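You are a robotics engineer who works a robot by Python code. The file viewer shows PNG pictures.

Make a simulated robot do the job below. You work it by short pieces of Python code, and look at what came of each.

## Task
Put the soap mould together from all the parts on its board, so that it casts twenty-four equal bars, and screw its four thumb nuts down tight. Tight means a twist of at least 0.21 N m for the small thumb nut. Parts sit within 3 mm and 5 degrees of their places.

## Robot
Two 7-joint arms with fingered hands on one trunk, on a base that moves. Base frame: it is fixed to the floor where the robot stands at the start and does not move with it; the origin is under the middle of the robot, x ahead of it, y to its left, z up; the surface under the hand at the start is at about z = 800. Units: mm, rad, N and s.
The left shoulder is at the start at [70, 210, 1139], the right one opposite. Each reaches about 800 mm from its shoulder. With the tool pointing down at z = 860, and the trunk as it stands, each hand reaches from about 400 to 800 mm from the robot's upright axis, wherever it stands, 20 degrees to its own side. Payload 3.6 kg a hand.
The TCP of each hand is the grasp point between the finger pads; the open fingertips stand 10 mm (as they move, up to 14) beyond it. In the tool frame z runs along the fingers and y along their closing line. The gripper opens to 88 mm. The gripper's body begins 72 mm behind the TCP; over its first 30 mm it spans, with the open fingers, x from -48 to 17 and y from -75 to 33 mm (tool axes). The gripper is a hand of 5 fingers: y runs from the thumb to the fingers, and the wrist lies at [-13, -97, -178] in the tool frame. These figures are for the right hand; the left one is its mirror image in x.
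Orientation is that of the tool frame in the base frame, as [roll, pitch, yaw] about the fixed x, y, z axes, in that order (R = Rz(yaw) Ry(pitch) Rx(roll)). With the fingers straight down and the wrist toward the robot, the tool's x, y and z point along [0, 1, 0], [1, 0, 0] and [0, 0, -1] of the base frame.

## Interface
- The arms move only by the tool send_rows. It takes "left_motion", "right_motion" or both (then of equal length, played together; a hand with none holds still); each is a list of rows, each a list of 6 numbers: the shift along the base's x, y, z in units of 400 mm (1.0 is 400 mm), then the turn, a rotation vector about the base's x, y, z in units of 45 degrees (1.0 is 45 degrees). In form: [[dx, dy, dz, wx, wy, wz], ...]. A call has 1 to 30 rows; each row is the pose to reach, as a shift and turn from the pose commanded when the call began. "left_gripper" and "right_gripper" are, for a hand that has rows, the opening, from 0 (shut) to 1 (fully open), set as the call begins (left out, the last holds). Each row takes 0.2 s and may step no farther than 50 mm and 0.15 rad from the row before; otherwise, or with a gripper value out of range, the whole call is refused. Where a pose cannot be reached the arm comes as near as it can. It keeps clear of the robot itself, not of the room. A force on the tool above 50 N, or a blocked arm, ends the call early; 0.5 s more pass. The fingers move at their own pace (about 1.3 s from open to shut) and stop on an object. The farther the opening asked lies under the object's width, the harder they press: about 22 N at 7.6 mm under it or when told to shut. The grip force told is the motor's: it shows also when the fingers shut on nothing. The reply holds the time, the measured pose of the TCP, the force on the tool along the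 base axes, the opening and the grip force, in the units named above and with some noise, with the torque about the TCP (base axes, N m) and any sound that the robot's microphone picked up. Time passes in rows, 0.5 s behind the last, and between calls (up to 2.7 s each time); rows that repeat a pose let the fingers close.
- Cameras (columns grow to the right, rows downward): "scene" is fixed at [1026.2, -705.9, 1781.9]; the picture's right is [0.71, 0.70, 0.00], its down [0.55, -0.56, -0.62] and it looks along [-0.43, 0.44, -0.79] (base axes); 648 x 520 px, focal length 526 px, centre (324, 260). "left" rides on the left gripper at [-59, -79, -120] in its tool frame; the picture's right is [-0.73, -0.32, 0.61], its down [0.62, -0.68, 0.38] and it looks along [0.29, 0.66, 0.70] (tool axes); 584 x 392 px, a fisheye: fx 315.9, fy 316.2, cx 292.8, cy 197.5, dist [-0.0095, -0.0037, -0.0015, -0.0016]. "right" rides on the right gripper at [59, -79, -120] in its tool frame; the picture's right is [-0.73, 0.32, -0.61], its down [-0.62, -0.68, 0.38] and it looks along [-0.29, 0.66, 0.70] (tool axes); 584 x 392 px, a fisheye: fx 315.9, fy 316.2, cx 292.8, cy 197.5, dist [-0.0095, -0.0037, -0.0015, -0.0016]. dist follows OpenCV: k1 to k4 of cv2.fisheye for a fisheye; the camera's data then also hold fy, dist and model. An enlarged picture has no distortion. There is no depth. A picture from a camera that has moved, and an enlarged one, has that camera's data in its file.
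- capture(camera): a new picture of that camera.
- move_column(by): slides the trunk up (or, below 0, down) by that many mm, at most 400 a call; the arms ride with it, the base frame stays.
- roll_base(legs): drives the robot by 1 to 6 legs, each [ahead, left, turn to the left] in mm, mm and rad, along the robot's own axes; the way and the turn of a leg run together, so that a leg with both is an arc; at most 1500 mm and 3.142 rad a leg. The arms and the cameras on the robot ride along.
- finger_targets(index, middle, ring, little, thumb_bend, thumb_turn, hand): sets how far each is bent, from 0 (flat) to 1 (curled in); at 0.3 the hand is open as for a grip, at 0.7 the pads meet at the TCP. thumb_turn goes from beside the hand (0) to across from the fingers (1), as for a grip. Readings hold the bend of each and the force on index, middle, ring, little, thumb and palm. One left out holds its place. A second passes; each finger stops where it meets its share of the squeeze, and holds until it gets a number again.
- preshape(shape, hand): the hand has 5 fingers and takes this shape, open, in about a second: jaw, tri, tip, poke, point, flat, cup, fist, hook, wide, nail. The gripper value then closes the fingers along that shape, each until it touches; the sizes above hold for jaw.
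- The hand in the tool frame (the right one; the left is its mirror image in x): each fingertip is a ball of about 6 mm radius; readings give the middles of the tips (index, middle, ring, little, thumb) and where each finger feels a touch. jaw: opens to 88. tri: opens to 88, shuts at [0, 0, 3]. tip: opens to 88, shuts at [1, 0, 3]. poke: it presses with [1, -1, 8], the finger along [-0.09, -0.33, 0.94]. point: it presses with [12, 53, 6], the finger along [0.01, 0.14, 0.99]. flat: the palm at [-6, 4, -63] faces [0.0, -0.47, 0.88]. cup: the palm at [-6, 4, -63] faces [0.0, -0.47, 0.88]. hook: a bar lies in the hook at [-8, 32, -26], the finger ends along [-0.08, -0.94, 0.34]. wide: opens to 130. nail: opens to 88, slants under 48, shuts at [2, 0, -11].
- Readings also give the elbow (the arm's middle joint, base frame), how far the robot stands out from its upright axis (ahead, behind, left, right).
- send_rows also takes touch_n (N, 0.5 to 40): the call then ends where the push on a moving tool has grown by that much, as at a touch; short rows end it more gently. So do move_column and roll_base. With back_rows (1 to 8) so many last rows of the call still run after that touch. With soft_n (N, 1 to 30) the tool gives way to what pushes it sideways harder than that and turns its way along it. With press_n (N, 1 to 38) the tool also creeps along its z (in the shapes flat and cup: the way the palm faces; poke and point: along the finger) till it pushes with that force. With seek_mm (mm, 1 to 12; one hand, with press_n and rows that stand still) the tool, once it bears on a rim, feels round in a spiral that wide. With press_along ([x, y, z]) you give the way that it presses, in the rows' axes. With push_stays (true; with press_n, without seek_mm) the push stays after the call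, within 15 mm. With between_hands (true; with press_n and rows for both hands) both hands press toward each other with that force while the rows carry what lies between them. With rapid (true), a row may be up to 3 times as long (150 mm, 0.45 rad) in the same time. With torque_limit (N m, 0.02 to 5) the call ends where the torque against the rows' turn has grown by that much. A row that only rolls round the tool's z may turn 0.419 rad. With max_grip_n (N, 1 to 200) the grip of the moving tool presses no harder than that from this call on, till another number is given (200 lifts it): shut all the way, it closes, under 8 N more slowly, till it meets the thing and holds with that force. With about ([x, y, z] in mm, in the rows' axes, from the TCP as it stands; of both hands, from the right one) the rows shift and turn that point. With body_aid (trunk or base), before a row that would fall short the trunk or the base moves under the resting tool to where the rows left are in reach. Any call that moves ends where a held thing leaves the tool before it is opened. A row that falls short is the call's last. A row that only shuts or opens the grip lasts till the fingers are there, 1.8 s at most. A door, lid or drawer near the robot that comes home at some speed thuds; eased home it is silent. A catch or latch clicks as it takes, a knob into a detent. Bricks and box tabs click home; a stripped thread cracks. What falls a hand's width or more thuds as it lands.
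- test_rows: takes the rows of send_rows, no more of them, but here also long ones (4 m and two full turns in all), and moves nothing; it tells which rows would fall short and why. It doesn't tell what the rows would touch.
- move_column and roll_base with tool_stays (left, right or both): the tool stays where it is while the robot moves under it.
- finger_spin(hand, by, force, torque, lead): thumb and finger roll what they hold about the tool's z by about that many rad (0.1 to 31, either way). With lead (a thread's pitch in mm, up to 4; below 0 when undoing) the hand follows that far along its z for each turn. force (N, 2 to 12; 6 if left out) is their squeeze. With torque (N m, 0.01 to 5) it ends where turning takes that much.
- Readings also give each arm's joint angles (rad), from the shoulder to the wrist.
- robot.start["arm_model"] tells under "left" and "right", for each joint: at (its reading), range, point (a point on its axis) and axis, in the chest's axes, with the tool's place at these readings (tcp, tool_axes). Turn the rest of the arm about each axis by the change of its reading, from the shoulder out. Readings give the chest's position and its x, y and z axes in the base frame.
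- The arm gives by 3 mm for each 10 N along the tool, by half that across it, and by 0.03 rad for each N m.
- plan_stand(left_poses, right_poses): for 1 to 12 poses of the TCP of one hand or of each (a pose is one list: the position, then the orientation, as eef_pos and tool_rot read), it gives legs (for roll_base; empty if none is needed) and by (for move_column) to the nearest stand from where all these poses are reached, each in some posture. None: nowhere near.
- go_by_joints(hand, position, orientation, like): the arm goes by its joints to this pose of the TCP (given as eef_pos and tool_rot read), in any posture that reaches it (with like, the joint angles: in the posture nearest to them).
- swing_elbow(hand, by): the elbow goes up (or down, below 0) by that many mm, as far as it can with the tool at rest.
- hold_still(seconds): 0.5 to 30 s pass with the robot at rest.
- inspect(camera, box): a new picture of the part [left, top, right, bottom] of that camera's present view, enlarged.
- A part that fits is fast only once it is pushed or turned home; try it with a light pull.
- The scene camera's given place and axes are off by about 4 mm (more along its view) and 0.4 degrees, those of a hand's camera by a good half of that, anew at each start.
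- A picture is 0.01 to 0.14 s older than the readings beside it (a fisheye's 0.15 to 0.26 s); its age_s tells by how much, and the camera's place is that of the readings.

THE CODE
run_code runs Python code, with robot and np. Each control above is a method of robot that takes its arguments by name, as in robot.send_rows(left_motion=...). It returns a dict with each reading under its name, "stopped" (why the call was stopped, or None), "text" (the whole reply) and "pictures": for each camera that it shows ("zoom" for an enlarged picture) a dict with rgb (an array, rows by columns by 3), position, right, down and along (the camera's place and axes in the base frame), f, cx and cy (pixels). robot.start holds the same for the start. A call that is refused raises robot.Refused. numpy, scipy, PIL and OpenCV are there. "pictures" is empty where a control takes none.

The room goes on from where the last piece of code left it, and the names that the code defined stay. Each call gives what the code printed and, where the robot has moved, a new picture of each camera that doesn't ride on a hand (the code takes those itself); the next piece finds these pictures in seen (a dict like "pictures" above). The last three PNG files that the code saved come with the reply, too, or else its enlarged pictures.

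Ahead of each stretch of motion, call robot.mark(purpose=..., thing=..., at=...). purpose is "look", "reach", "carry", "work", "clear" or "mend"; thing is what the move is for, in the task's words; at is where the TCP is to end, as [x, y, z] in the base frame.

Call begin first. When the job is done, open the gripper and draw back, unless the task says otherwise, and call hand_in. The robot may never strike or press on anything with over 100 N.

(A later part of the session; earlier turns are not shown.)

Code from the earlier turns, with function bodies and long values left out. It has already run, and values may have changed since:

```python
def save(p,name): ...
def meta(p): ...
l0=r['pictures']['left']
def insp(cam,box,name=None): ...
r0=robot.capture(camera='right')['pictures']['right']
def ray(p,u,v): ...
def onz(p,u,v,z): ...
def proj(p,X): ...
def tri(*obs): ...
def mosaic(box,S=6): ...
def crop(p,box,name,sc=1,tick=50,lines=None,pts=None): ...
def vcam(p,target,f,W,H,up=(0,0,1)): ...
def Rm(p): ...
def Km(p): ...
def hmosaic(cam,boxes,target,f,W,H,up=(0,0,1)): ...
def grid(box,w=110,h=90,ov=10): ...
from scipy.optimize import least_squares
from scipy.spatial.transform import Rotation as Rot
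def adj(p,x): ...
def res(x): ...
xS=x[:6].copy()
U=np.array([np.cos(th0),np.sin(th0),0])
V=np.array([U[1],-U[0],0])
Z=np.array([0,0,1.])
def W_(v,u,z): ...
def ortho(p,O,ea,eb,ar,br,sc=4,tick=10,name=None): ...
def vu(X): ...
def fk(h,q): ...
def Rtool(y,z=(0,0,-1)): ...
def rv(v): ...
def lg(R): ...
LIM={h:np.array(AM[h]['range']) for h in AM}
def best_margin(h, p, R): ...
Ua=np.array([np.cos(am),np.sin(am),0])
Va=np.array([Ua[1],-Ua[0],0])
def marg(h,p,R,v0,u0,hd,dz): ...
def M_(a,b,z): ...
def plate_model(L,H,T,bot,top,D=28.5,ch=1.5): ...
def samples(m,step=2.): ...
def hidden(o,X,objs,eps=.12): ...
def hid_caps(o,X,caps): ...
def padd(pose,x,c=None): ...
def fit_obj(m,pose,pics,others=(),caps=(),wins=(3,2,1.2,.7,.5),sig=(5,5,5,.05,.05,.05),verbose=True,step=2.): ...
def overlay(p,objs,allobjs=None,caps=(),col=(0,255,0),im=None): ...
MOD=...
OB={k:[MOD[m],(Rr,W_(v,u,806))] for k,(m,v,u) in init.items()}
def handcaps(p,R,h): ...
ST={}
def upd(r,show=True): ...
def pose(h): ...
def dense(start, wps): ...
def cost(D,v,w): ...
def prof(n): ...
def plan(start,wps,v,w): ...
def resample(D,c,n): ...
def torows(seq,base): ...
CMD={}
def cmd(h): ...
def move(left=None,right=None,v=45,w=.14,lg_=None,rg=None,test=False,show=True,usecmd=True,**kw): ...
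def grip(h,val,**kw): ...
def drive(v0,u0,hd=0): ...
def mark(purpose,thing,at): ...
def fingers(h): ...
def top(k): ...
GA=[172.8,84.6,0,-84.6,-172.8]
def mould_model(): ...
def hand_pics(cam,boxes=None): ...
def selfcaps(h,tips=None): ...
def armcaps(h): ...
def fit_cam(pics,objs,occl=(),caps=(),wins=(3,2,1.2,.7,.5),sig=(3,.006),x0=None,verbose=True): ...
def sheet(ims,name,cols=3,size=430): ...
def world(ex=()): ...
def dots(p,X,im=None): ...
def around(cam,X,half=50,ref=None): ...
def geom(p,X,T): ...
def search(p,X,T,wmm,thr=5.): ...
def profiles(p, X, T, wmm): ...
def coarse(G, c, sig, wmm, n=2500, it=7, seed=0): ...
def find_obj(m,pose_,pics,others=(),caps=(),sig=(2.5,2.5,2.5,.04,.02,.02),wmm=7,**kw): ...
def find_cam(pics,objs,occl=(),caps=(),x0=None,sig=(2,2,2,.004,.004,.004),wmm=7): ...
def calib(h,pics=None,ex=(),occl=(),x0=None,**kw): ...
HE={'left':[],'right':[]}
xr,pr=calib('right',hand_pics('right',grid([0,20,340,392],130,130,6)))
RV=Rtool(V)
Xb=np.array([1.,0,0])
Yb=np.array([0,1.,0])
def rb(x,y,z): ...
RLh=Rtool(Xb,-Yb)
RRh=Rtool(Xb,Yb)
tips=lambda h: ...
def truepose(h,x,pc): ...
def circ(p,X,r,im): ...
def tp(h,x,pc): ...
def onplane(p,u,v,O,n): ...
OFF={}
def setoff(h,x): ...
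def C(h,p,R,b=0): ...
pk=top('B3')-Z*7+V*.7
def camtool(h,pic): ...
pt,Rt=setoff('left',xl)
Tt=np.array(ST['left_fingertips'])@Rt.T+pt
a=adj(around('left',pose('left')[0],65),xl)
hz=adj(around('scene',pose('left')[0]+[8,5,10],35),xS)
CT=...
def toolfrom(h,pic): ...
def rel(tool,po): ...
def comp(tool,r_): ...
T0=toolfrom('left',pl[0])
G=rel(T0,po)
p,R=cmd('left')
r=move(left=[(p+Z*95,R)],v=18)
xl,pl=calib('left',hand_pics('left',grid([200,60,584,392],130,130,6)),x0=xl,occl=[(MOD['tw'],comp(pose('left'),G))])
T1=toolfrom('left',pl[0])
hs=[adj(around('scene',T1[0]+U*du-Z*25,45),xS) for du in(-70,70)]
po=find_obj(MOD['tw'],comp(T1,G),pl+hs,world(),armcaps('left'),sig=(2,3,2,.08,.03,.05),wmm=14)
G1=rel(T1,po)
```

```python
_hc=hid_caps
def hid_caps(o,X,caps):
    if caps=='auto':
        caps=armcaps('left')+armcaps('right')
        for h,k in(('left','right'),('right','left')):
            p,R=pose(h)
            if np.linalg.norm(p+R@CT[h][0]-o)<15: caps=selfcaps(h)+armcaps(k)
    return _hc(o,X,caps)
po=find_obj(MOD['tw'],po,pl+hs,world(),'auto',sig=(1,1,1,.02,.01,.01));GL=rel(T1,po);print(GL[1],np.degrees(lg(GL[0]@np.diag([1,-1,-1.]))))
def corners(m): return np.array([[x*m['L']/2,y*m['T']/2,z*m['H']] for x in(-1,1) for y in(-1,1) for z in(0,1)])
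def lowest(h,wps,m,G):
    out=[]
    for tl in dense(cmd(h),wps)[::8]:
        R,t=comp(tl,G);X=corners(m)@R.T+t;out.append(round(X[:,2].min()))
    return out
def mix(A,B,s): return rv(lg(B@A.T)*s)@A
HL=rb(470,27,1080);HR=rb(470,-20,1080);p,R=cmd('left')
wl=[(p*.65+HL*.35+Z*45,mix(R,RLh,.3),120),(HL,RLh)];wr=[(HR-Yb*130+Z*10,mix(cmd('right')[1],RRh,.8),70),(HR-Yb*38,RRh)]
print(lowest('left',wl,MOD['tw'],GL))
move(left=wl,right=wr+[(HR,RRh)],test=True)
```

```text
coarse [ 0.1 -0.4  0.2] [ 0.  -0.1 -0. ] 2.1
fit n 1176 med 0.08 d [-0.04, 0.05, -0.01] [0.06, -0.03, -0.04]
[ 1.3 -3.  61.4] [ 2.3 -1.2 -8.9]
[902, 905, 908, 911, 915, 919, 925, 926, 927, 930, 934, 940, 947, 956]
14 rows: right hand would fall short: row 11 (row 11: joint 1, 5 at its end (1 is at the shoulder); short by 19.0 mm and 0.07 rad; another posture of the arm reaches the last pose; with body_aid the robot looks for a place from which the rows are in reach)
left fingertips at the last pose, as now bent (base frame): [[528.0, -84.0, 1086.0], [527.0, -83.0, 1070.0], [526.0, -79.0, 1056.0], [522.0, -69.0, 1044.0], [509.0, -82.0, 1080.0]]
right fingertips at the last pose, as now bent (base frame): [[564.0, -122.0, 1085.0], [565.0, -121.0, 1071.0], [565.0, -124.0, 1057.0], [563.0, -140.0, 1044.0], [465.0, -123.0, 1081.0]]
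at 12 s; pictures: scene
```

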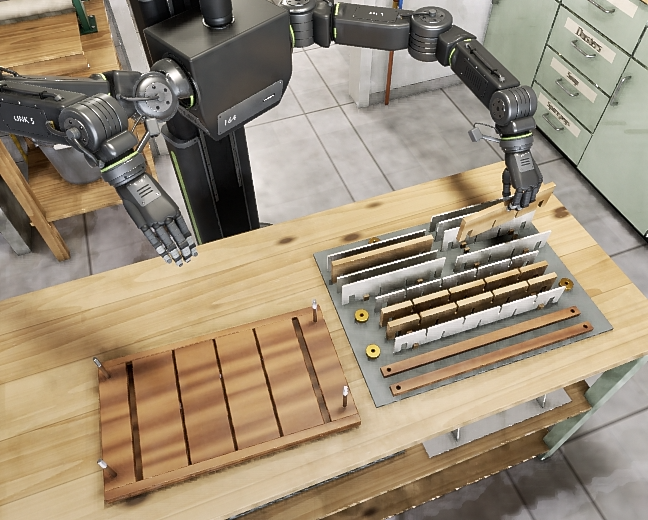

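```python
def tochest(p,R):
    A=np.array(ST['chest axes']).T;return A.T@(p-np.array(ST['chest position'])),A.T@R
def ik(h,p,R,q0,elz=None):
    pc,Rc_=tochest(p,R)
    def f(q):
        a,b,ax,pt=fk(h,q);r_=np.r_[(a-pc)/10,lg(b@Rc_.T)*50,(q-q0)*.01]
        return np.r_[r_,(pt[3][2]-elz)/50] if elz is not None else r_
    s=least_squares(f,q0);return s.x,fk(h,s.x)[3][3]
q0=np.array(ST['right_joint angles'])
print(LIM['right'].round(2).tolist())
for nm,(pp,RR) in dict(h470=(rb(470,-20,1080),RRh),h540=(rb(540,-20,1080),RRh),g1=(M_(172.8,0,880),Rtool(Ua)),g3=(M_(0,0,880),Rtool(Ua))).items():
    q=q0.copy()
    for ez in(120,60,0,-60,-120,-180):
        q,e=ik('right',pp,RR,q,ez);print(nm,e.round(),q.round(2).tolist())
```

```text
[[-1.15, 2.97], [-0.4, 2.57], [-2.57, 2.57], [0.03, 2.51], [-2.86, 2.86], [-1.41, 1.41], [-3.0, 3.0]]
h470 [ 281. -397.  120.] [-0.96, 2.43, 0.56, 2.24, 2.12, 0.79, 1.19]
h470 [ 268. -435.   60.] [-1.2, 2.24, 0.86, 2.24, 2.19, 0.57, 0.97]
h470 [ 254. -454.    0.] [-1.53, 2.13, 1.25, 2.24, 2.37, 0.4, 0.64]
h470 [ 240. -457.  -60.] [-1.94, 2.11, 1.72, 2.24, 2.83, 0.28, 0.06]
h470 [ 225. -444. -120.] [-2.31, 2.19, 2.14, 2.24, 3.53, 0.29, -0.77]
h470 [ 210. -414. -180.] [-2.58, 2.35, 2.48, 2.24, 3.97, 0.44, -1.35]
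h540 [ 303. -368.  120.] [-1.01, 2.55, 0.57, 1.96, 1.99, 0.75, 1.46]
h540 [ 293. -410.   60.] [-1.24, 2.35, 0.91, 1.96, 1.96, 0.5, 1.28]
h540 [ 282. -430.    0.] [-1.54, 2.25, 1.29, 1.96, 2.06, 0.29, 1.02]
h540 [ 270. -433.  -60.] [-1.89, 2.24, 1.72, 1.96, 2.76, 0.12, 0.17]
h540 [ 258. -418. -120.] [-2.21, 2.31, 2.12, 1.96, 4.09, 0.21, -1.31]
h540 [ 245. -384. -180.] [-2.46, 2.48, 2.48, 1.96, 4.31, 0.44, -1.72]
g1 [ 347. -306.   85.] [-1.18, 2.83, -0.12, 1.07, 3.96, -0.95, -1.94]
g1 [ 322. -372.   60.] [-1.24, 2.54, 0.44, 1.05, 3.2, -0.82, -1.57]
g1 [ 298. -413.    0.] [-1.53, 2.33, 1.17, 1.05, 2.41, -0.92, -1.18]
g1 [ 287. -416.  -60.] [-1.88, 2.31, 1.86, 1.05, 1.9, -1.13, -1.02]
g1 [ 288. -387. -120.] [-2.17, 2.47, 2.53, 1.05, 1.43, -1.41, -0.99]
g1 [ 312. -294. -166.] [-2.27, 2.88, 3.35, 1.06, 0.66, -1.79, -1.21]
g3 [ 303. -390.   83.] [2.02, 0.61, -3.41, 1.06, 3.86, -1.12, -2.14]
g3 [ 259. -443.   60.] [2.01, 0.89, -2.88, 1.04, 3.2, -1.01, -1.82]
g3 [ 223. -475.    0.] [1.64, 1.13, -2.01, 1.04, 2.47, -1.11, -1.47]
g3 [ 212. -474.  -60.] [1.08, 1.12, -1.06, 1.04, 1.99, -1.31, -1.31]
g3 [ 222. -446. -120.] [0.76, 0.91, -0.31, 1.04, 1.51, -1.58, -1.26]
g3 [ 274. -367. -164.] [0.79, 0.5, 0.44, 1.05, 0.7, -1.97, -1.46]
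at 12 s; pictures: none, as the robot has not moved
```

```python
def simik(h,q,D,k=0.,chest=None):
    q=np.array(q,float);out=[];mid=LIM[h].mean(1);rg=LIM[h][:,1]-LIM[h][:,0]
    for p,R in D:
        pc,Rc_=tochest(p,R) if chest is None else (p-chest,R)
        for it in range(3):
            a,b,ax,pt=fk(h,q);J=np.vstack([np.cross(ax,a-pt).T/1000,ax.T*.3]);e=np.r_[(pc-a)/1000,lg(Rc_@b.T)*.3]
            Jp=J.T@np.linalg.inv(J@J.T+1e-5*np.eye(6));q=q+Jp@e+(np.eye(7)-Jp@J)@(k*(mid-q)/rg**2*16)
        out.append(q.copy())
    return np.array(out)
qL0=[1.861,0.291,-1.637,1.585,1.223,-1.414,1.333];pk=top('B2')+V*32-Z*14
D=dense((np.array([615.0,-121.0,1056.2]),Rtool(Xb)),[(pk+Z*90,RV,50),(pk+Z*36,RV)])
for k in(0,.002,.01,.05): print(k,simik('left',qL0,D,k)[-1].round(2).tolist())
print([1.501,0.627,-1.663,1.016,1.66,-0.782,-0.106],ST['left_joint angles'])
for az,tl,xx in((0,0,470),(0,0,420),(0,25,470),(0,40,470),(20,25,470),(20,0,470),(0,25,520)):
    Rh=rv([0,0,np.radians(az)])@rv([0,np.radians(tl),0]);c=rb(xx,0,1080)
    ql=simik('left',ST['left_joint angles'],dense(cmd('left'),[(c+Rh@Yb*27,Rh@RLh)]),.003)
    qg=np.array([1.61,.81,-1.97,1.05,2.41,-.92,-1.18])
    qr=simik('right',qg,dense((M_(172.8,0,880),Rtool(Ua)),[(M_(172.8,0,990),Rtool(Ua),60),(c-Rh@Yb*20,Rh@RRh)]),.003)
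    print(az,tl,xx,'L',ql[-1].round(2).tolist(),'R',qr[-1].round(2).tolist(),'minq6',np.abs(ql[:,5]).min().round(2),np.abs(qr[:,5]).min().round(2),'maxq5',qr[:,4].max().round(2),fk('right',qr[-1])[3][3].round())
```

```text
0 [1.45, 0.61, -1.57, 0.98, 1.6, -0.82, -0.12]
0.002 [1.34, 0.6, -1.34, 0.98, 1.44, -0.91, -0.13]
0.01 [1.21, 0.55, -1.04, 0.98, 1.23, -1.03, -0.16]
0.05 [1.19, 0.54, -0.97, 0.98, 1.18, -1.05, -0.17]
[1.501, 0.627, -1.663, 1.016, 1.66, -0.782, -0.106] [1.599, 0.632, -1.62, 1.049, 1.644, -0.909, -0.075]
0 0 470 L [0.68, 0.92, -0.81, 2.24, 0.7, -0.32, 2.02] R [1.51, 1.02, -1.77, 2.24, 2.46, 0.36, 0.53] minq6 0.16 0.02 maxq5 2.46 [ 251. -456.  -15.]
0 0 420 L [0.54, 0.97, -0.73, 2.43, 0.51, -0.39, 2.18] R [1.62, 1.08, -1.93, 2.43, 2.48, 0.49, 0.49] minq6 0.22 0.02 maxq5 2.48 [ 237. -466.   -1.]
0 25 470 L [1.18, 1.04, -1.23, 2.26, 0.93, -0.42, 2.43] R [1.29, 1.03, -1.36, 2.26, 0.81, -0.4, 2.58] minq6 0.38 0.19 maxq5 2.4 [ 245. -457.  -44.]
0 40 470 L [1.4, 1.05, -1.41, 2.22, 1.28, -0.48, 2.42] R [1.58, 1.02, -1.61, 2.22, 1.19, -0.4, 2.56] minq6 0.48 0.36 maxq5 2.4 [ 252. -455.    2.]
20 25 470 L [0.95, 0.91, -1.05, 2.48, 0.33, -0.98, 2.93] R [1.37, 0.96, -1.42, 1.96, 2.3, -0.43, 1.05] minq6 0.58 0.43 maxq5 2.4 [ 264. -443.  -35.]
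20 0 470 L [0.53, 0.76, -0.76, 2.46, -0.01, -0.82, 2.47] R [1.05, 0.92, -1.16, 1.95, 2.57, -0.34, 0.29] minq6 0.44 0.34 maxq5 2.57 [ 253. -437.  -92.]
0 25 520 L [1.3, 0.97, -1.35, 2.06, 1.15, -0.34, 2.22] R [1.44, 0.95, -1.52, 2.06, 1.0, -0.28, 2.42] minq6 0.33 0.08 maxq5 2.4 [ 267. -442.  -24.]
at 12 s; pictures: none, as the robot has not moved
```

```python
Rh=rv([0,0,np.radians(20)]);RLH=Rh@RLh;RRH=Rh@RRh;Yh=Rh@Yb
for xx,yy in((520,0),(520,-30),(500,-40)):
    c=rb(xx,yy,1080)
    ql=simik('left',ST['left_joint angles'],dense(cmd('left'),[(c+Yh*27,RLH)]),.0)
    qr=simik('right',qg,dense((M_(172.8,0,880),Rtool(Ua)),[(M_(172.8,0,990),Rtool(Ua),60),(c-Yh*20,RRH)]),.0)
    q2=simik('right',qr[-1],dense((c-Yh*20,RRH),[(c-Yh*110,RRH)]),0)[-1]
    print(xx,yy,'L',ql[-1].round(2).tolist(),fk('left',ql[-1])[3][3].round(),'R',qr[-1].round(2).tolist(),q2.round(2).tolist(),np.abs(qr[:,5]).min().round(2),qr[:,4].max().round(2))
HC=lambda:rb(520,-30,1080)
qr=simik('right',qg,dense((M_(172.8,0,880),Rtool(Ua)),[(M_(172.8,0,990),Rtool(Ua),60),(HC()-Yh*20,RRH),(HC()-Yh*58,RRH)]),.0)[-1]
for s in np.linspace(0,1,9):
    a,b,ax,pt=fk('right',q0+(qr-q0)*s);print((a+ST['chest position']).round(),(pt[3]+ST['chest position']).round())
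print(pose('left')[0])
```

```text
520 0 L [0.66, 0.74, -0.81, 2.28, 0.05, -0.72, 2.48] [ 230.  404. -178.] R [1.43, 0.85, -1.62, 1.73, 3.34, -0.41, -0.34] [1.48, 0.93, -1.67, 1.52, 3.3, -0.69, -0.27] 0.41 3.34
520 -30 L [0.69, 0.64, -0.87, 2.26, -0.01, -0.79, 2.48] [ 247.  378. -187.] R [1.46, 0.92, -1.65, 1.72, 3.35, -0.49, -0.34] [1.5, 0.98, -1.7, 1.49, 3.31, -0.78, -0.27] 0.49 3.35
500 -40 L [0.69, 0.64, -0.91, 2.32, -0.06, -0.86, 2.51] [ 248.  375. -189.] R [1.46, 0.99, -1.66, 1.81, 3.37, -0.47, -0.37] [1.51, 1.05, -1.71, 1.58, 3.32, -0.76, -0.29] 0.47 3.37
[ 455. -499. 1139.] [  81. -595. 1269.]
[ 460. -476. 1111.] [  89. -611. 1227.]
[ 472. -443. 1095.] [ 107. -621. 1189.]
[ 489. -405. 1089.] [ 134. -624. 1155.]
[ 508. -365. 1088.] [ 167. -620. 1129.]
[ 528. -323. 1091.] [ 205. -610. 1113.]
[ 549. -279. 1092.] [ 244. -595. 1106.]
[ 569. -234. 1089.] [ 282. -574. 1109.]
[ 587. -190. 1081.] [ 317. -550. 1121.]
[743.6 116.5 964.1]
at 12 s; pictures: none, as the robot has not moved
```

```python
for az,xx,yy in((0,470,0),(0,500,0),(0,500,30),(0,450,30),(-8,480,30),(8,480,0)):
    Rh=rv([0,0,np.radians(az)]);Yh=Rh@Yb;c=rb(xx,yy,1080)
    ql=simik('left',ST['left_joint angles'],dense(cmd('left'),[(c+Yh*27,Rh@RLh)]),.0)
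    print(az,xx,yy,'L',ql[-1].round(2).tolist(),np.abs(np.diff(ql,axis=0)).max().round(2))
    for ez in(0,-60):
        qh,e=ik('right',c-Yh*20,Rh@RRh,np.array([1.51,1.02,-1.77,2.24,2.46,0.36,0.53]),ez);s='   R %s'%qh.round(2).tolist()
        for a_ in(172.8,0):
            qr=simik('right',qh,dense((c-Yh*20,Rh@RRh),[(M_(a_,0,990),Rtool(Ua),60),(M_(a_,0,865),Rtool(Ua))]),.0)
            s+=' -> %s q5max %.2f'%(qr[-1].round(2).tolist(),qr[:,4].max())
        print(s)
```

```text
0 470 0 L [0.71, 0.93, -0.84, 2.24, 0.66, -0.31, 2.07] 0.35
   R [1.61, 1.01, -1.89, 2.24, 2.37, 0.4, 0.64] -> [1.16, 0.8, -1.12, 1.03, 1.79, -1.17, -1.03] q5max 2.37 -> [0.93, 1.06, -0.82, 1.02, 1.85, -1.36, -1.31] q5max 2.37
   R [1.21, 1.03, -1.43, 2.24, 2.83, 0.28, 0.06] -> [1.45, 0.83, -1.7, 1.03, 2.21, -0.98, -1.13] q5max 2.83 -> [1.31, 1.14, -1.51, 1.02, 2.22, -1.19, -1.4] q5max 2.83
0 500 0 L [1.73, 0.96, -2.02, 2.13, 2.14, 0.39, 0.95] 0.16
   R [1.61, 0.96, -1.87, 2.13, 2.27, 0.34, 0.77] -> [1.13, 0.78, -1.06, 1.03, 1.75, -1.19, -1.02] q5max 2.27 -> [0.91, 1.06, -0.79, 1.02, 1.84, -1.37, -1.31] q5max 2.27
   R [1.23, 0.98, -1.42, 2.13, 2.82, 0.21, 0.09] -> [1.42, 0.83, -1.65, 1.03, 2.17, -0.99, -1.11] q5max 2.82 -> [1.29, 1.14, -1.48, 1.02, 2.21, -1.19, -1.4] q5max 2.82
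0 500 30 L [1.37, 1.1, -1.58, 2.12, 2.16, 0.16, 0.8] 0.06
   R [1.6, 0.87, -1.86, 2.12, 2.42, 0.41, 0.64] -> [1.2, 0.81, -1.21, 1.03, 1.86, -1.14, -1.04] q5max 2.42 -> [1.0, 1.09, -0.97, 1.02, 1.94, -1.32, -1.32] q5max 2.42
   R [1.27, 0.89, -1.47, 2.12, 2.85, 0.3, 0.06] -> [1.47, 0.83, -1.74, 1.03, 2.23, -0.97, -1.14] q5max 2.85 -> [1.36, 1.14, -1.6, 1.02, 2.27, -1.17, -1.42] q5max 2.85
0 450 30 L [1.77, 1.15, -2.08, 2.31, 2.12, 0.38, 0.9] 0.22
   R [1.61, 0.93, -1.89, 2.31, 2.53, 0.52, 0.48] -> [1.27, 0.82, -1.34, 1.03, 1.95, -1.09, -1.05] q5max 2.53 -> [1.05, 1.11, -1.06, 1.02, 1.99, -1.29, -1.34] q5max 2.53
   R [1.25, 0.96, -1.49, 2.31, 2.84, 0.42, 0.04] -> [1.51, 0.82, -1.82, 1.03, 2.3, -0.94, -1.16] q5max 2.87 -> [1.4, 1.14, -1.66, 1.02, 2.3, -1.15, -1.43] q5max 2.85
-8 480 30 L [1.01, 1.07, -1.15, 2.08, 2.47, -0.13, 0.41] 0.04
   R [1.61, 0.87, -1.89, 2.28, 2.67, 0.68, 0.38] -> [1.35, 0.83, -1.5, 1.03, 2.06, -1.04, -1.08] q5max 2.67 -> [1.15, 1.13, -1.24, 1.02, 2.08, -1.25, -1.36] q5max 2.67
   R [1.27, 0.9, -1.52, 2.28, 2.86, 0.6, 0.03] -> [1.55, 0.81, -1.91, 1.03, 2.37, -0.92, -1.19] q5max 2.90 -> [1.46, 1.13, -1.77, 1.02, 2.36, -1.13, -1.45] q5max 2.87
8 480 0 L [0.63, 0.87, -0.78, 2.31, 0.32, -0.48, 2.32] 0.16
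   R [1.61, 0.98, -1.86, 2.09, 1.69, 0.25, 1.34] -> [1.85, 0.62, -2.65, 1.03, 0.02, 0.81, 1.57] q5max 1.69 -> [1.91, 0.96, -2.68, 1.02, -0.12, 1.01, 1.39] q5max 1.69
   R [1.22, 1.0, -1.4, 2.09, 2.13, 0.03, 0.78] -> [1.14, 0.79, -1.08, 1.03, 1.77, -1.19, -1.02] q5max 2.20 -> [0.94, 1.07, -0.85, 1.02, 1.87, -1.35, -1.31] q5max 2.30
at 12 s; pictures: none, as the robot has not moved
```

```python
Rh=rv([0,0,np.radians(-5)]);RLH=Rh@RLh;RRH=Rh@RRh;Yh=Rh@Yb;HC=lambda:rb(500,30,1080)
qh,e=ik('right',HC()-Yh*20,RRH,np.array([1.61,.87,-1.89,2.28,2.67,.68,.38]),0)
qp=simik('right',qh,dense((HC()-Yh*20,RRH),[(HC()-Yh*150,RRH)]))[-1];print(qh.round(2).tolist(),qp.round(2).tolist())
mark('reach','slotted edge of the end wall, to turn it over',HC()-Yh*20)
r=upd(robot.go_by_joints(hand='right',position=(HC()-Yh*150).tolist(),orientation=Rot.from_matrix(RRH).as_euler('xyz').tolist(),like=qp.tolist()))
print(ST['right_joint angles'],ST['right_elbow']);CMD.pop('right',None)
p,R=cmd('left');HL=HC()+Yh*27
wl=[(p*.65+HL*.35+Z*45,mix(R,RLH,.3),120),(HL,RLH)];wr=[(HC()-Yh*58,RRH)]
print(lowest('left',wl,MOD['tw'],GL))
move(left=wl,right=wr+[(HC()-Yh*20,RRH)],test=True)
```

```text
[1.6, 0.86, -1.87, 2.18, 2.59, 0.54, 0.47] [1.24, 1.3, -1.46, 2.2, 1.93, 0.14, 1.01]
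t 15.4 stop None
 l vu [612.3 438.7 964.2] F [0.3, -0.2, -1.8] T [-0.03, 0.0, -0.01] w 5.0 g 21.7
 r vu [ 578.3   39.2 1080.5] F [-0.4, -0.7, -0.5] T [0.01, -0.02, -0.01] w 87.9 g 0.1
[1.285, 1.307, -1.496, 2.218, 2.0, 0.143, 0.96] [223.6, -606.1, 1107.6]
[902, 905, 908, 911, 915, 919, 925, 926, 927, 930, 934, 940, 947, 956]
14 rows: every row is in reach
left fingertips at the last pose, as now bent (base frame): [[560.0, -54.0, 1081.0], [559.0, -53.0, 1070.0], [556.0, -50.0, 1056.0], [555.0, -40.0, 1044.0], [541.0, -51.0, 1079.0]]
right fingertips at the last pose, as now bent (base frame): [[594.0, -97.0, 1085.0], [595.0, -96.0, 1071.0], [595.0, -99.0, 1057.0], [592.0, -115.0, 1044.0], [496.0, -89.0, 1079.0]]
at 15 s; pictures: scene
```

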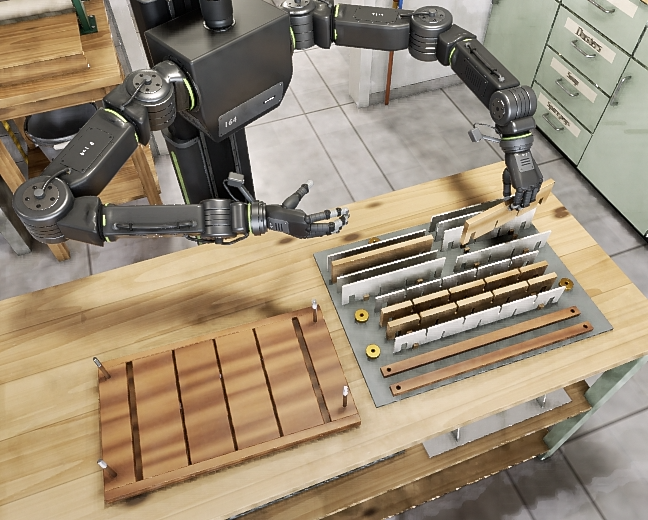

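```python
LG=grid([200,60,584,392],130,130,6);RG=grid([0,60,384,392],130,130,6);GRID={'left':LG,'right':RG}
XC={'left':xl,'right':xr}
def scene_tiles(m,po,half=45,n=None):
    R,t=po;n=n or (2 if m['L']<300 else 3);ref=robot.start['pictures']['scene'];ref=adj(ref,xS)
    return [adj(around('scene',t+R@np.array([x,0,m['H']/2]),half,ref),xS) for x in np.linspace(-m['L']/2+45,m['L']/2-45,n)]
def measure(h,m,G,sig=(2,3,2,.08,.03,.05),wmm=14,show='a.png',cam=True):
    pics=hand_pics(h,GRID[h]);T_=toolfrom(h,pics[0])
    if cam:
        x=find_cam(pics,world(),[(m,comp(T_,G))],caps='auto',x0=XC[h]*.7);XC[h]=x;pics=[adj(q,x) for q in pics];T_=toolfrom(h,pics[0])
    hs=scene_tiles(m,comp(T_,G))
    po=find_obj(m,comp(T_,G),pics+hs,world(),'auto',sig=sig,wmm=wmm);G1=rel(T_,po)
    pc,Rc_=cmd(h);OFF[h]=(T_[0]-pc,T_[1]@Rc_.T)
    print(h,'tool vu',vu(T_[0]),'off',OFF[h][0],'| in hand',G1[1],'change',G1[1]-G[1],np.degrees(lg(G1[0]@G[0].T)))
    if show:
        al=world()+[(m,po)];cnt=[np.sum((np.abs(proj(q,samples(m,8)[0]@po[0].T+po[1])-292)<292).all(1)) for q in pics];k=np.argsort(cnt)[::-1][:6-len(hs)]
        sheet([overlay(q,[(m,po)],al,'auto',im=overlay(q,world(),al,'auto',(0,160,255))) for q in hs+[pics[i] for i in k]],show,3,520)
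    return T_,po,G1,pics,hs
T1,po,GL,pl,hs=measure('left',MOD['tw'],GL);fingers('left')
```

```text
cam n 3391 med 0.11 [2.67, 1.41, 0.49] [-0.12, 0.19, 0.06]
coarse [0.5 0.8 0.1] [ 1.1 -1.9  3. ] 2.42
fit n 1355 med 0.05 d [-0.09, -0.05, -0.01] [0.03, 0.02, 0.02]
left tool vu [612.5 440.8 962.7] off [ 3.3  1.5 -2.7] | in hand [ 3.2 -2.3 61.3] change [ 1.9  0.8 -0.1] [-1.2  1.9 -3. ]
left [[-2.1, 10.1, 3.1], [9.2, 8.5, 2.9], [23.2, 6.2, 0.3], [35.2, 4.3, -10.1], [0.0, -8.7, 1.2]] [12.7, 5.3, 2.2, 0.0, 20.1, 0.0] [0.66, 0.68, 0.7, 0.71, 0.67, 1.0]
at 15 s; pictures: a.png
```

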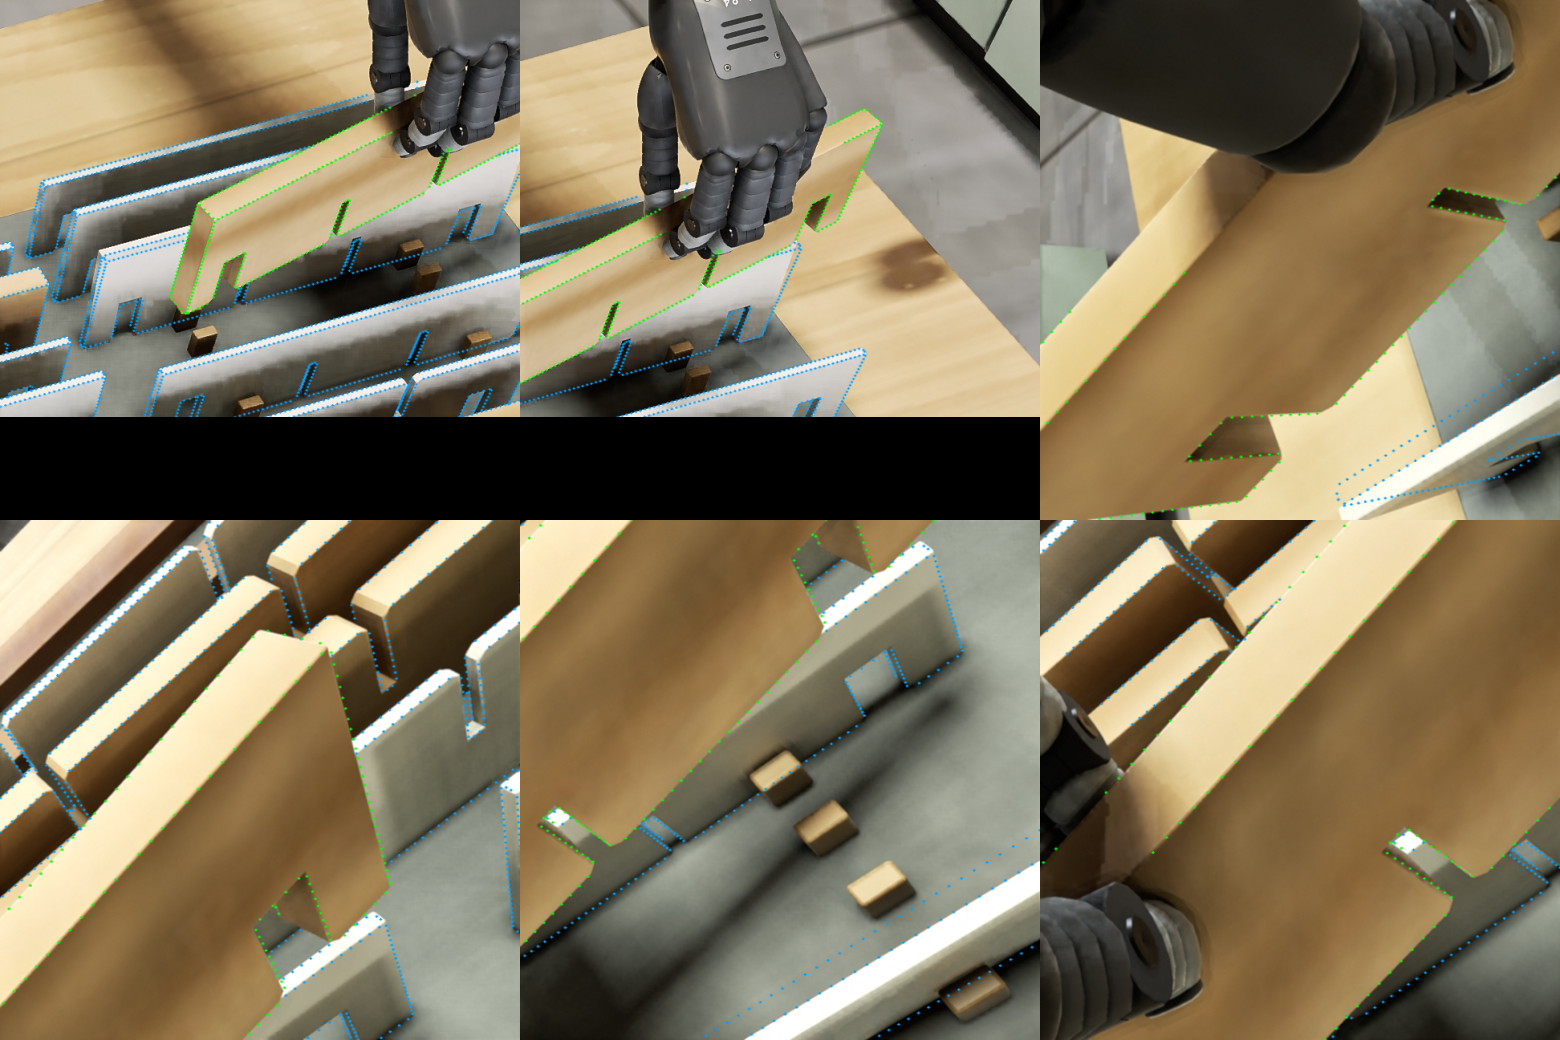

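```python
mark('carry','end wall, turned over from hand to hand',HL)
r=move(left=wl,right=wr,rg=.45)
print(ST['left_joint angles'],ST['right_joint angles']);fingers('left');fingers('right')
def handover_look(m,GL,show='a.png'):
    # the plate as the right camera sees it (relative to the right tool), helped by the scene camera only for a first guess
    pr=hand_pics('right',grid([100,0,420,392],140,140,6));pl=hand_pics('left',grid([164,0,484,392],140,140,6))
    TL=toolfrom('left',pl[0]);TR=toolfrom('right',pr[0])
    po=find_obj(m,comp(TL,GL),pl,(),'auto',sig=(2,2,2,.04,.05,.05),wmm=12);G1=rel(TL,po)
    print('in left',G1[1],np.degrees(lg(G1[0]@np.diag([1,-1,-1.]))))
    p2=find_obj(m,po,pr,(),'auto',sig=(3,3,3,.01,.01,.01),wmm=10);GR=rel(TR,p2)
    print('in right',GR[1],np.degrees(lg(GR[0]@np.diag([-1,-1,1.]))),'cams differ',p2[1]-po[1],np.degrees(lg(p2[0]@po[0].T)))
    if show:
        def best(pics,po):
            cnt=[np.sum((np.abs(proj(q,samples(m,8)[0]@po[0].T+po[1])-292)<292).all(1)) for q in pics];return [overlay(pics[i],[(m,po)],None,'auto') for i in np.argsort(cnt)[::-1][:3]]
        sheet(best(pl,po)+best(pr,p2),show,3,480)
    return G1,GR,TR,p2
GL,GR,TR,p2=handover_look(MOD['tw'],GL)
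```

```text
t 19.4 stop None
 l vu [ 514.   202.7 1079.9] F [0.4, 0.4, -0.5] T [0.03, -0.02, 0.01] w 5.0 g 22.0
 r vu [ 542.2  125.2 1080.1] F [0.0, -0.7, 0.1] T [0.01, 0.01, 0.02] w 40.1 g 0.0
[1.108, 1.061, -1.241, 2.061, 2.342, -0.061, 0.559] [1.604, 1.0, -1.848, 2.225, 2.543, 0.45, 0.496]
left [[-2.1, 10.1, 3.1], [9.2, 8.5, 2.9], [22.8, 7.0, 0.9], [35.0, 4.5, -10.1], [1.6, -8.5, 2.2]] [12.5, 5.9, 2.7, 0.1, 20.6, 0.1] [0.66, 0.68, 0.7, 0.71, 0.67, 1.0]
right [[4.3, 25.2, 2.8], [-8.7, 25.8, 2.7], [-22.9, 26.2, 0.5], [-36.0, 28.6, -10.3], [0.5, -27.2, 1.8]] [0.0, 0.0, 0.0, 0.1, 0.1, 0.0] [0.52, 0.52, 0.52, 0.51, 0.5, 1.0]
coarse [-0.  -0.1 -0.8] [ 1.9 -1.5 -0.8] 2.05
fit n 578 med 0.07 d [0.02, -0.09, -0.32] [-0.1, -0.1, 0.08]
in left [ 5.5 -2.7 61.5] [  1.4   2.5 -10.6]
coarse [ 2.4  0.2 -1.9] [-0.2  0.   0. ] 2.75
fit n 622 med 0.06 d [0.16, 0.22, 0.02] [-0.13, 0.05, 0.07]
in right [-8.3  0.6 22.6] [-1.3  2.4 10.5] cams differ [ 2.6  0.4 -1.7] [-0.3  0.1  0.1]
at 19 s; pictures: scene, a.png
```

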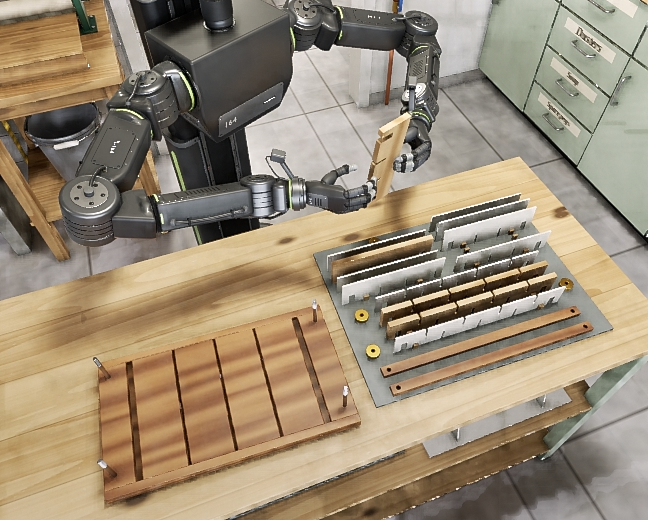

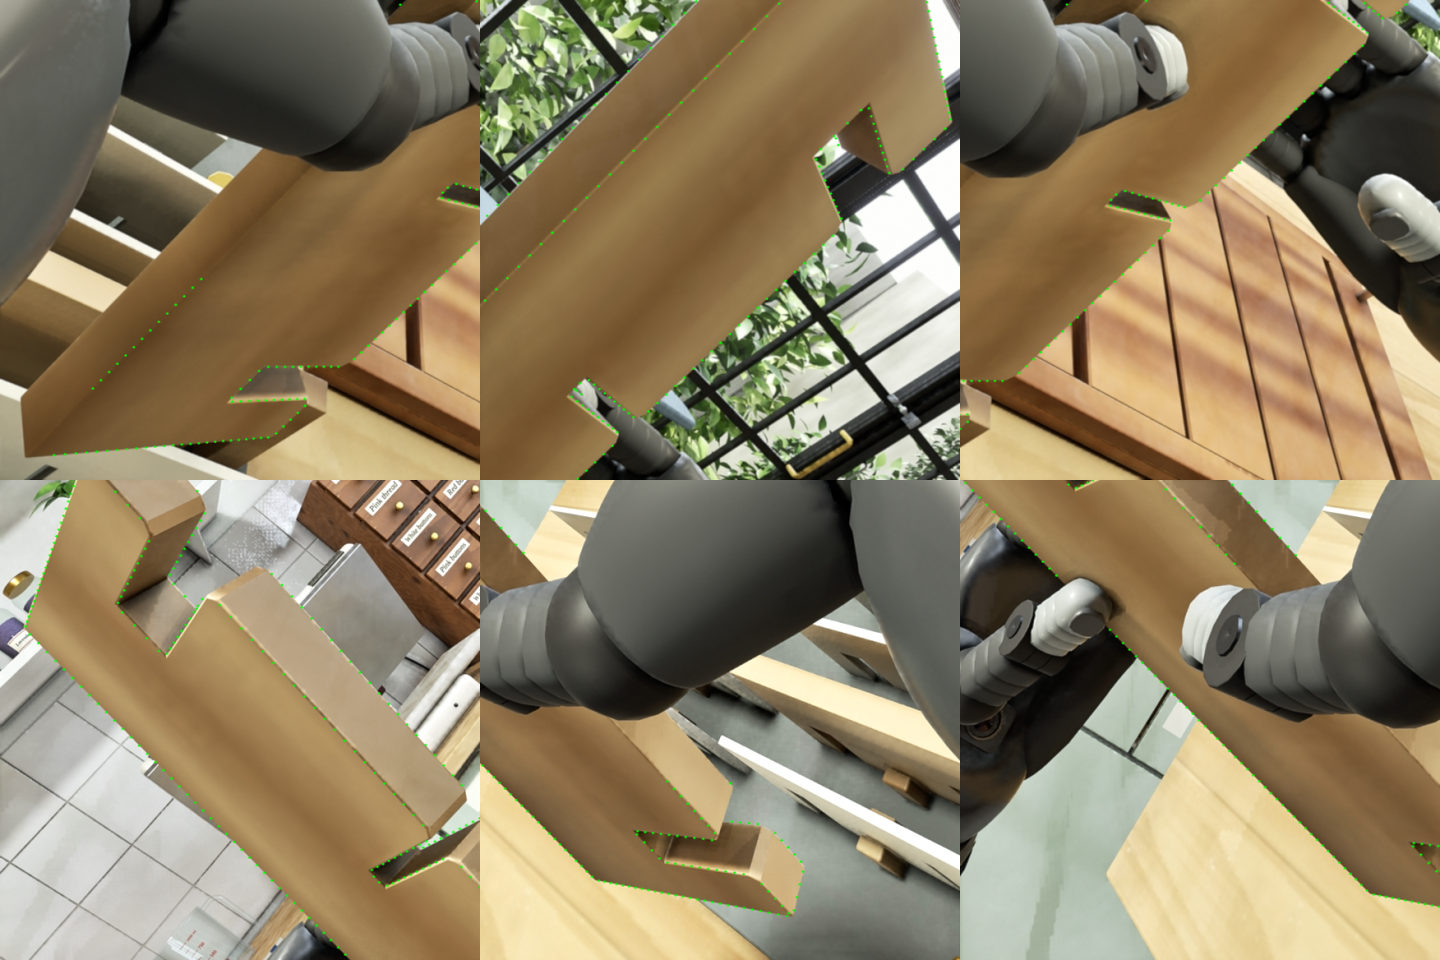

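```python
def tool_for(po,G):
    R=po[0]@G[0].T;return po[1]-R@G[1],R
FLIP=np.diag([-1,-1,1.])
def take_right(GR,yaw,depth=14):
    Gd=(rv([0,0,np.radians(yaw)])@FLIP,np.array([-1.,0,-depth]));t=tool_for(comp(cmd('right'),GR),Gd)
    r=move(right=[t],v=16);grip('right',0);fingers('right');fingers('left');return Gd
mark('reach','slotted edge of the end wall, to turn it over',HC()-Yh*20)
Gd=take_right(GR,10.5)
GL,GR,TR,p2=handover_look(MOD['tw'],GL)
def refit(k,sig=(1.5,1,.5,.06,.005,.01),show=None,extra=()):
    m,po=OB[k];hs=scene_tiles(m,po);p2=find_obj(m,po,hs+list(extra),world([k]),'auto',sig=sig,wmm=10);OB[k][1]=p2
    print(k,'foot',vu(p2[1]),'top',vu(top(k)),'rot',np.degrees(lg(p2[0]@po[0].T)))
    if show: sheet([overlay(q,[(m,p2)],world(),'auto') for q in hs],show,len(hs),600)
refit('B2',show='b.png')
```

```text
t 21.4 stop None
 l vu [ 513.9  202.9 1080. ] F [-0.9, 1.5, -1.6] T [-0.01, 0.02, 0.04] w 4.9 g 22.1
 r vu [ 529.7  161.1 1073.3] F [0.8, -0.8, 0.0] T [0.02, 0.0, -0.02] w 40.1 g 0.0
t 23.9 stop None
 l vu [ 514.7  203.4 1079.6] F [0.2, -0.4, 0.4] T [-0.01, -0.01, -0.02] w 4.0 g 21.9
 r vu [ 530.   160.5 1072.2] F [1.7, 0.3, -0.1] T [-0.07, 0.01, -0.02] w 4.5 g 21.8
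right [[9.1, 8.5, 2.7], [-9.5, 5.2, 3.6], [-22.7, 2.7, 0.8], [-36.3, 4.1, -10.7], [1.2, -12.4, 2.4]] [14.1, 6.0, 3.4, 0.1, 22.2, 0.1] [0.68, 0.7, 0.71, 0.71, 0.64, 1.0]
left [[-2.1, 10.1, 3.1], [9.9, 7.2, 3.3], [23.9, 5.8, 0.7], [35.7, 3.9, -9.9], [2.3, -10.4, 1.9]] [11.8, 4.1, 3.3, 0.3, 20.7, 0.1] [0.67, 0.68, 0.7, 0.71, 0.67, 1.0]
coarse [-0.7  0.1 -0.9] [ 0.4 -0.7 -0.6] 2.18
fit n 559 med 0.06 d [0.03, -0.05, 0.08] [0.07, 0.04, 0.11]
in left [ 6.6 -3.6 61.5] [ 1.8  3.  -9.9]
coarse [ 1.3 -0.7 -1.7] [-0.1  0.2  0.2] 2.86
fit n 559 med 0.05 d [0.18, 0.33, -0.13] [-0.04, 0.03, 0.02]
in right [ -0.9  -2.1 -15.4] [-0.5  1.  10. ] cams differ [ 1.6 -0.4 -1.7] [-0.2  0.3  0.3]
coarse [-1.4  0.5  0.3] [-1.8 -3.7 -0.1] 2.49
fit n 778 med 0.06 d [-0.34, 0.77, -0.9] [-0.05, -0.27, -0.06]
B2 foot [578.9 442.1 805.4] top [573.8 441.9 873.2] rot [-1.8 -4.  -0.1]
at 24 s; pictures: scene, a.png, b.png
```

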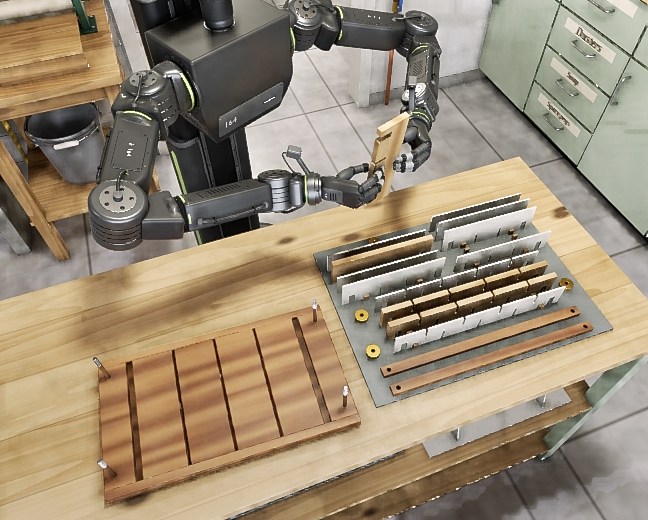

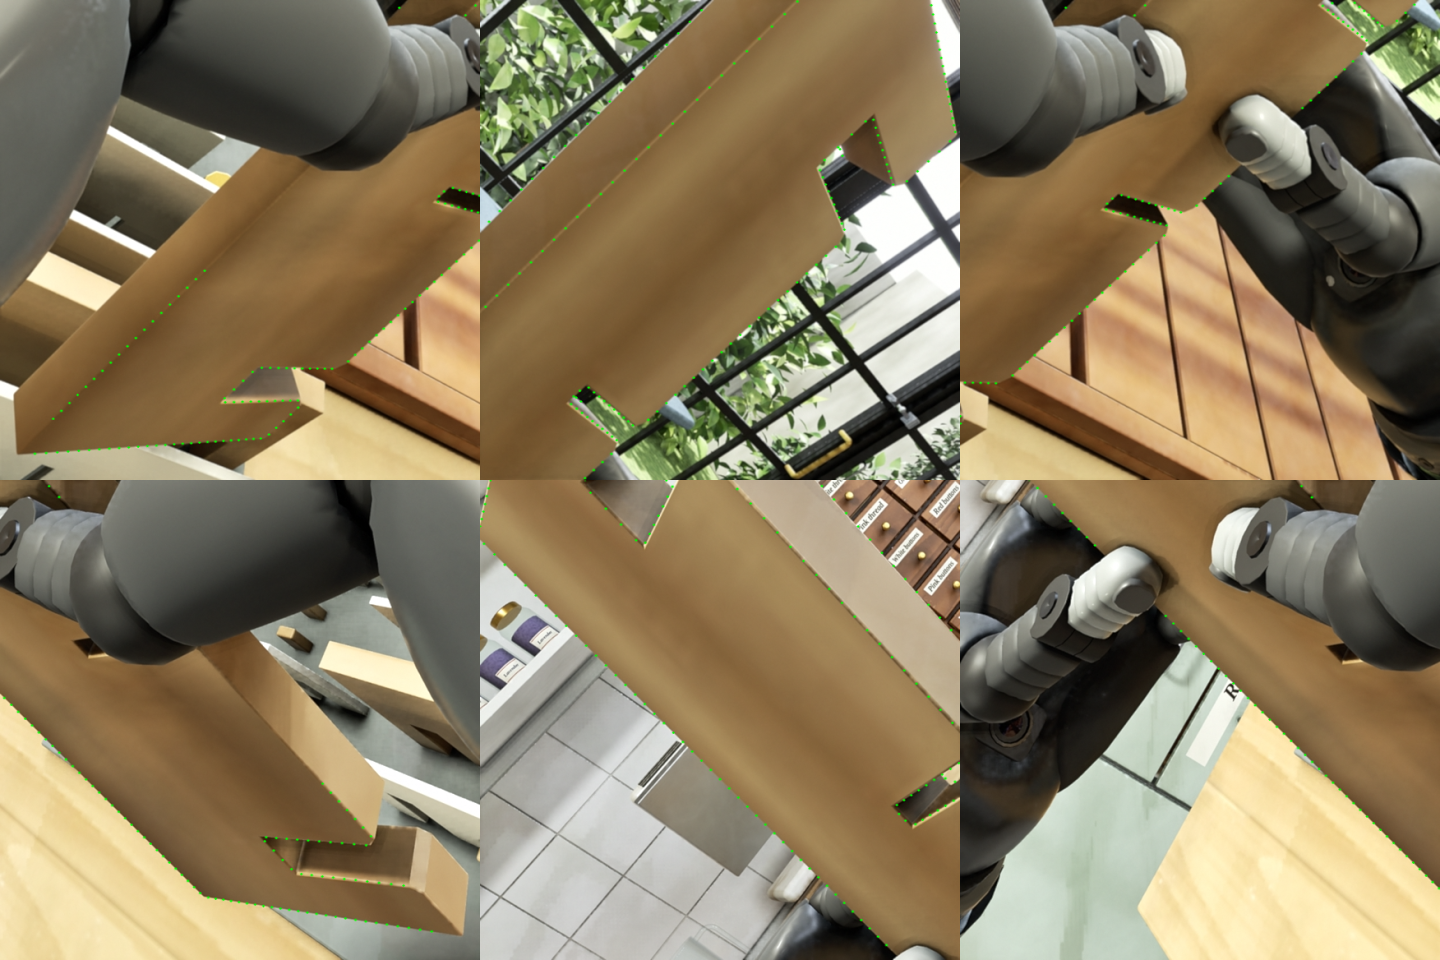

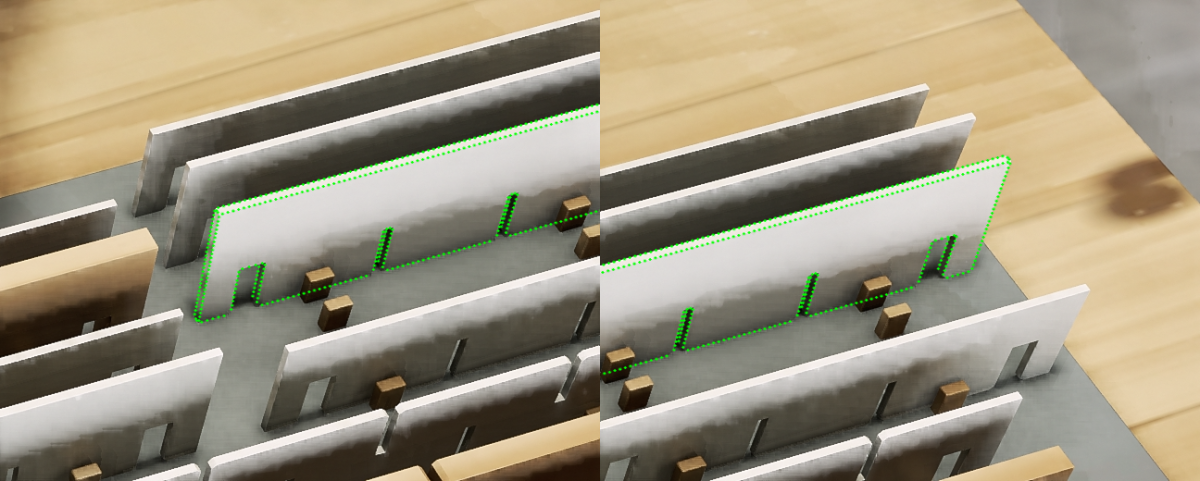

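```python
src5=r'''
STUD=[(sa,sb) for sa in(1,-1) for sb in(-1,1)]
def stud(sa,sb,z=902): return M_(0.1+sa*212.8,sb*97.3,z)
def boxdist(X,objs):
    d=np.full(len(X),1e9)
    for m,(R,t) in objs:
        Xl=(X-t)@R
        for lo,hi in m['B']: d=np.minimum(d,np.linalg.norm(np.maximum(np.maximum(lo-Xl,Xl-hi),0),axis=1))
    for s in STUD:
        c=stud(*s);d=np.minimum(d,np.hypot(np.maximum(np.linalg.norm(X[:,:2]-c[:2],axis=1)-4,0),np.maximum(X[:,2]-902,0)))
    return d
def clearance(h,wps,m=None,G=None,k=6):
    out=[];s=1 if h=='right' else -1
    hp=np.array([[x*s,y,z] for x in(12,-10,-30) for y,z in((-20,9),(20,9),(45,-25),(-38,-15))]+[[-45*s,25,-8],[-48*s,45,-45]])
    for tl in dense(cmd(h),wps)[::k]:
        if m is None: X=hp@tl[1].T+tl[0]
        else: R,t=comp(tl,G);X=samples(m,6)[0]@R.T+t
        out.append(round(boxdist(X,world()).min()))
    return out
def move(left=None,right=None,v=45,w=.14,lg_=None,rg=None,test=False,show=True,wait=0,tail=0,**kw):
    H={h:x for h,x in(('left',left),('right',right)) if x is not None}
    base={h:cmd(h) for h in H};pl={h:plan(base[h],H[h],v,w) for h in H};n=max(x[2] for x in pl.values())
    seq={h:resample(pl[h][0],pl[h][1],n) for h in H};seq={h:[base[h]]*wait+s+[s[-1]]*tail for h,s in seq.items()};n+=wait+tail
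    if test:
        k=np.unique(np.round(np.linspace(0,n-1,min(n,30))).astype(int))
        r=robot.test_rows(**{h+'_motion':torows([seq[h][i] for i in k],base[h]) for h in H});print(n,'rows:',[l for l in r['text'].split('\n') if 'fingertips' not in l]);return 'every row is in reach' in r['text']
    parts=np.array_split(np.arange(n),int(np.ceil(n/30)))
    for j,ix in enumerate(parts):
        a={h+'_motion':torows([seq[h][i] for i in ix],base[h]) for h in H}
        if j==0:
            if lg_ is not None:a['left_gripper']=lg_
            if rg is not None:a['right_gripper']=rg
        r=robot.send_rows(**a,**kw);upd(r,show and(j==len(parts)-1 or r['stopped']))
        for h in H: base[h]=CMD[h]=seq[h][ix[-1]]
        ex=[l for l in r['text'].split('\n') if l.split(':')[0] not in r and 'joints allow' not in l and not l.startswith('stopped')]
        if ex: print(ex)
        if r['stopped']:
            for h in H: CMD.pop(h,None)
            break
    return r
RGR=np.array([Va,-Ua,-Z]).T
def groove(i,up=0): return RGR,M_(GA[i]+.1,0,878+up)
def to_groove(i,G,up=30):
    t=tool_for(groove(i,up),G);p,R=cmd('right')
    return [(p-Yh*45+Z*5,mix(R,t[1],.08),40),(t[0]+Z*115-Va*35,mix(R,t[1],.85),90),t]
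def to_rack(p,R,h='left'):
    p0,R0=cmd(h)
    return [(p0+Yh*55,R0,40),(p+Z*95,mix(R0,R,.9),70),(p,R)]
'''
exec(src5)
wr=to_groove(0,GR);pk=W_(577.3,442,873.8-7);wl=to_rack(pk+Z*26-[2.5,2,-2.8],RV)
print(clearance('right',wr,MOD['tw'],GR),clearance('left',wl))
if move(left=wl,right=wr,test=True):
    mark('carry','end wall into the left wide groove',tool_for(groove(0),GR)[0])
    r=move(left=wl,right=wr,lg_=.3,wait=3);print(ST['left_joint angles'],ST['right_joint angles']);fingers('right')
    TR,po,GR,pr,hs=measure('right',MOD['tw'],GR)
```

```text
[96, 95, 95, 94, 93, 92, 91, 90, 87, 83, 77, 68, 60, 56, 50, 44, 33, 35, 49, 60, 57, 42, 28, 21, 22, 24, 25, 27, 26, 19] [162, 162, 163, 163, 163, 164, 163, 162, 160, 159, 158, 153, 147, 143, 139, 136, 131, 125, 119, 109, 98, 85, 70, 56, 49, 42, 35, 29, 22, 16]
17 rows: ['every row is in reach']
t 29.6 stop None
 l vu [576.8 436.3 895.2] F [-0.5, 0.4, -0.8] T [0.02, 0.01, -0.02] w 26.2 g 0.1
 r vu [770.1 -59.4 891.7] F [0.8, 0.6, -1.6] T [0.01, -0.02, -0.02] w 5.0 g 22.1
[1.358, 0.754, -1.405, 1.237, 1.412, -0.892, 0.002] [1.365, 0.805, -1.395, 0.998, 2.018, -1.225, -1.203]
right [[1.5, 8.6, 2.9], [-10.8, 5.4, 2.6], [-22.7, 2.7, 0.8], [-36.3, 4.1, -10.7], [-0.5, -11.1, 1.6]] [11.4, 8.6, 1.9, 0.0, 21.7, 0.1] [0.68, 0.7, 0.71, 0.71, 0.64, 1.0]
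cam n 1734 med 0.08 [-1.74, -1.18, -1.76] [0.4, -0.13, 0.19]
coarse [ 2.  -1.1 -0.5] [-1.8 -0.4 -3.6] 1.16
fit n 525 med 0.05 d [1.15, -0.38, 0.11] [-1.76, -1.45, -1.04]
right tool vu [769.5 -60.9 890.3] off [-0.9 -0.3 -2.3] | in hand [ -2.7  -0.9 -14.9] change [-1.8  1.3  0.5] [ 2.9 -2.8  4.6]
at 30 s; pictures: scene, a.png
```

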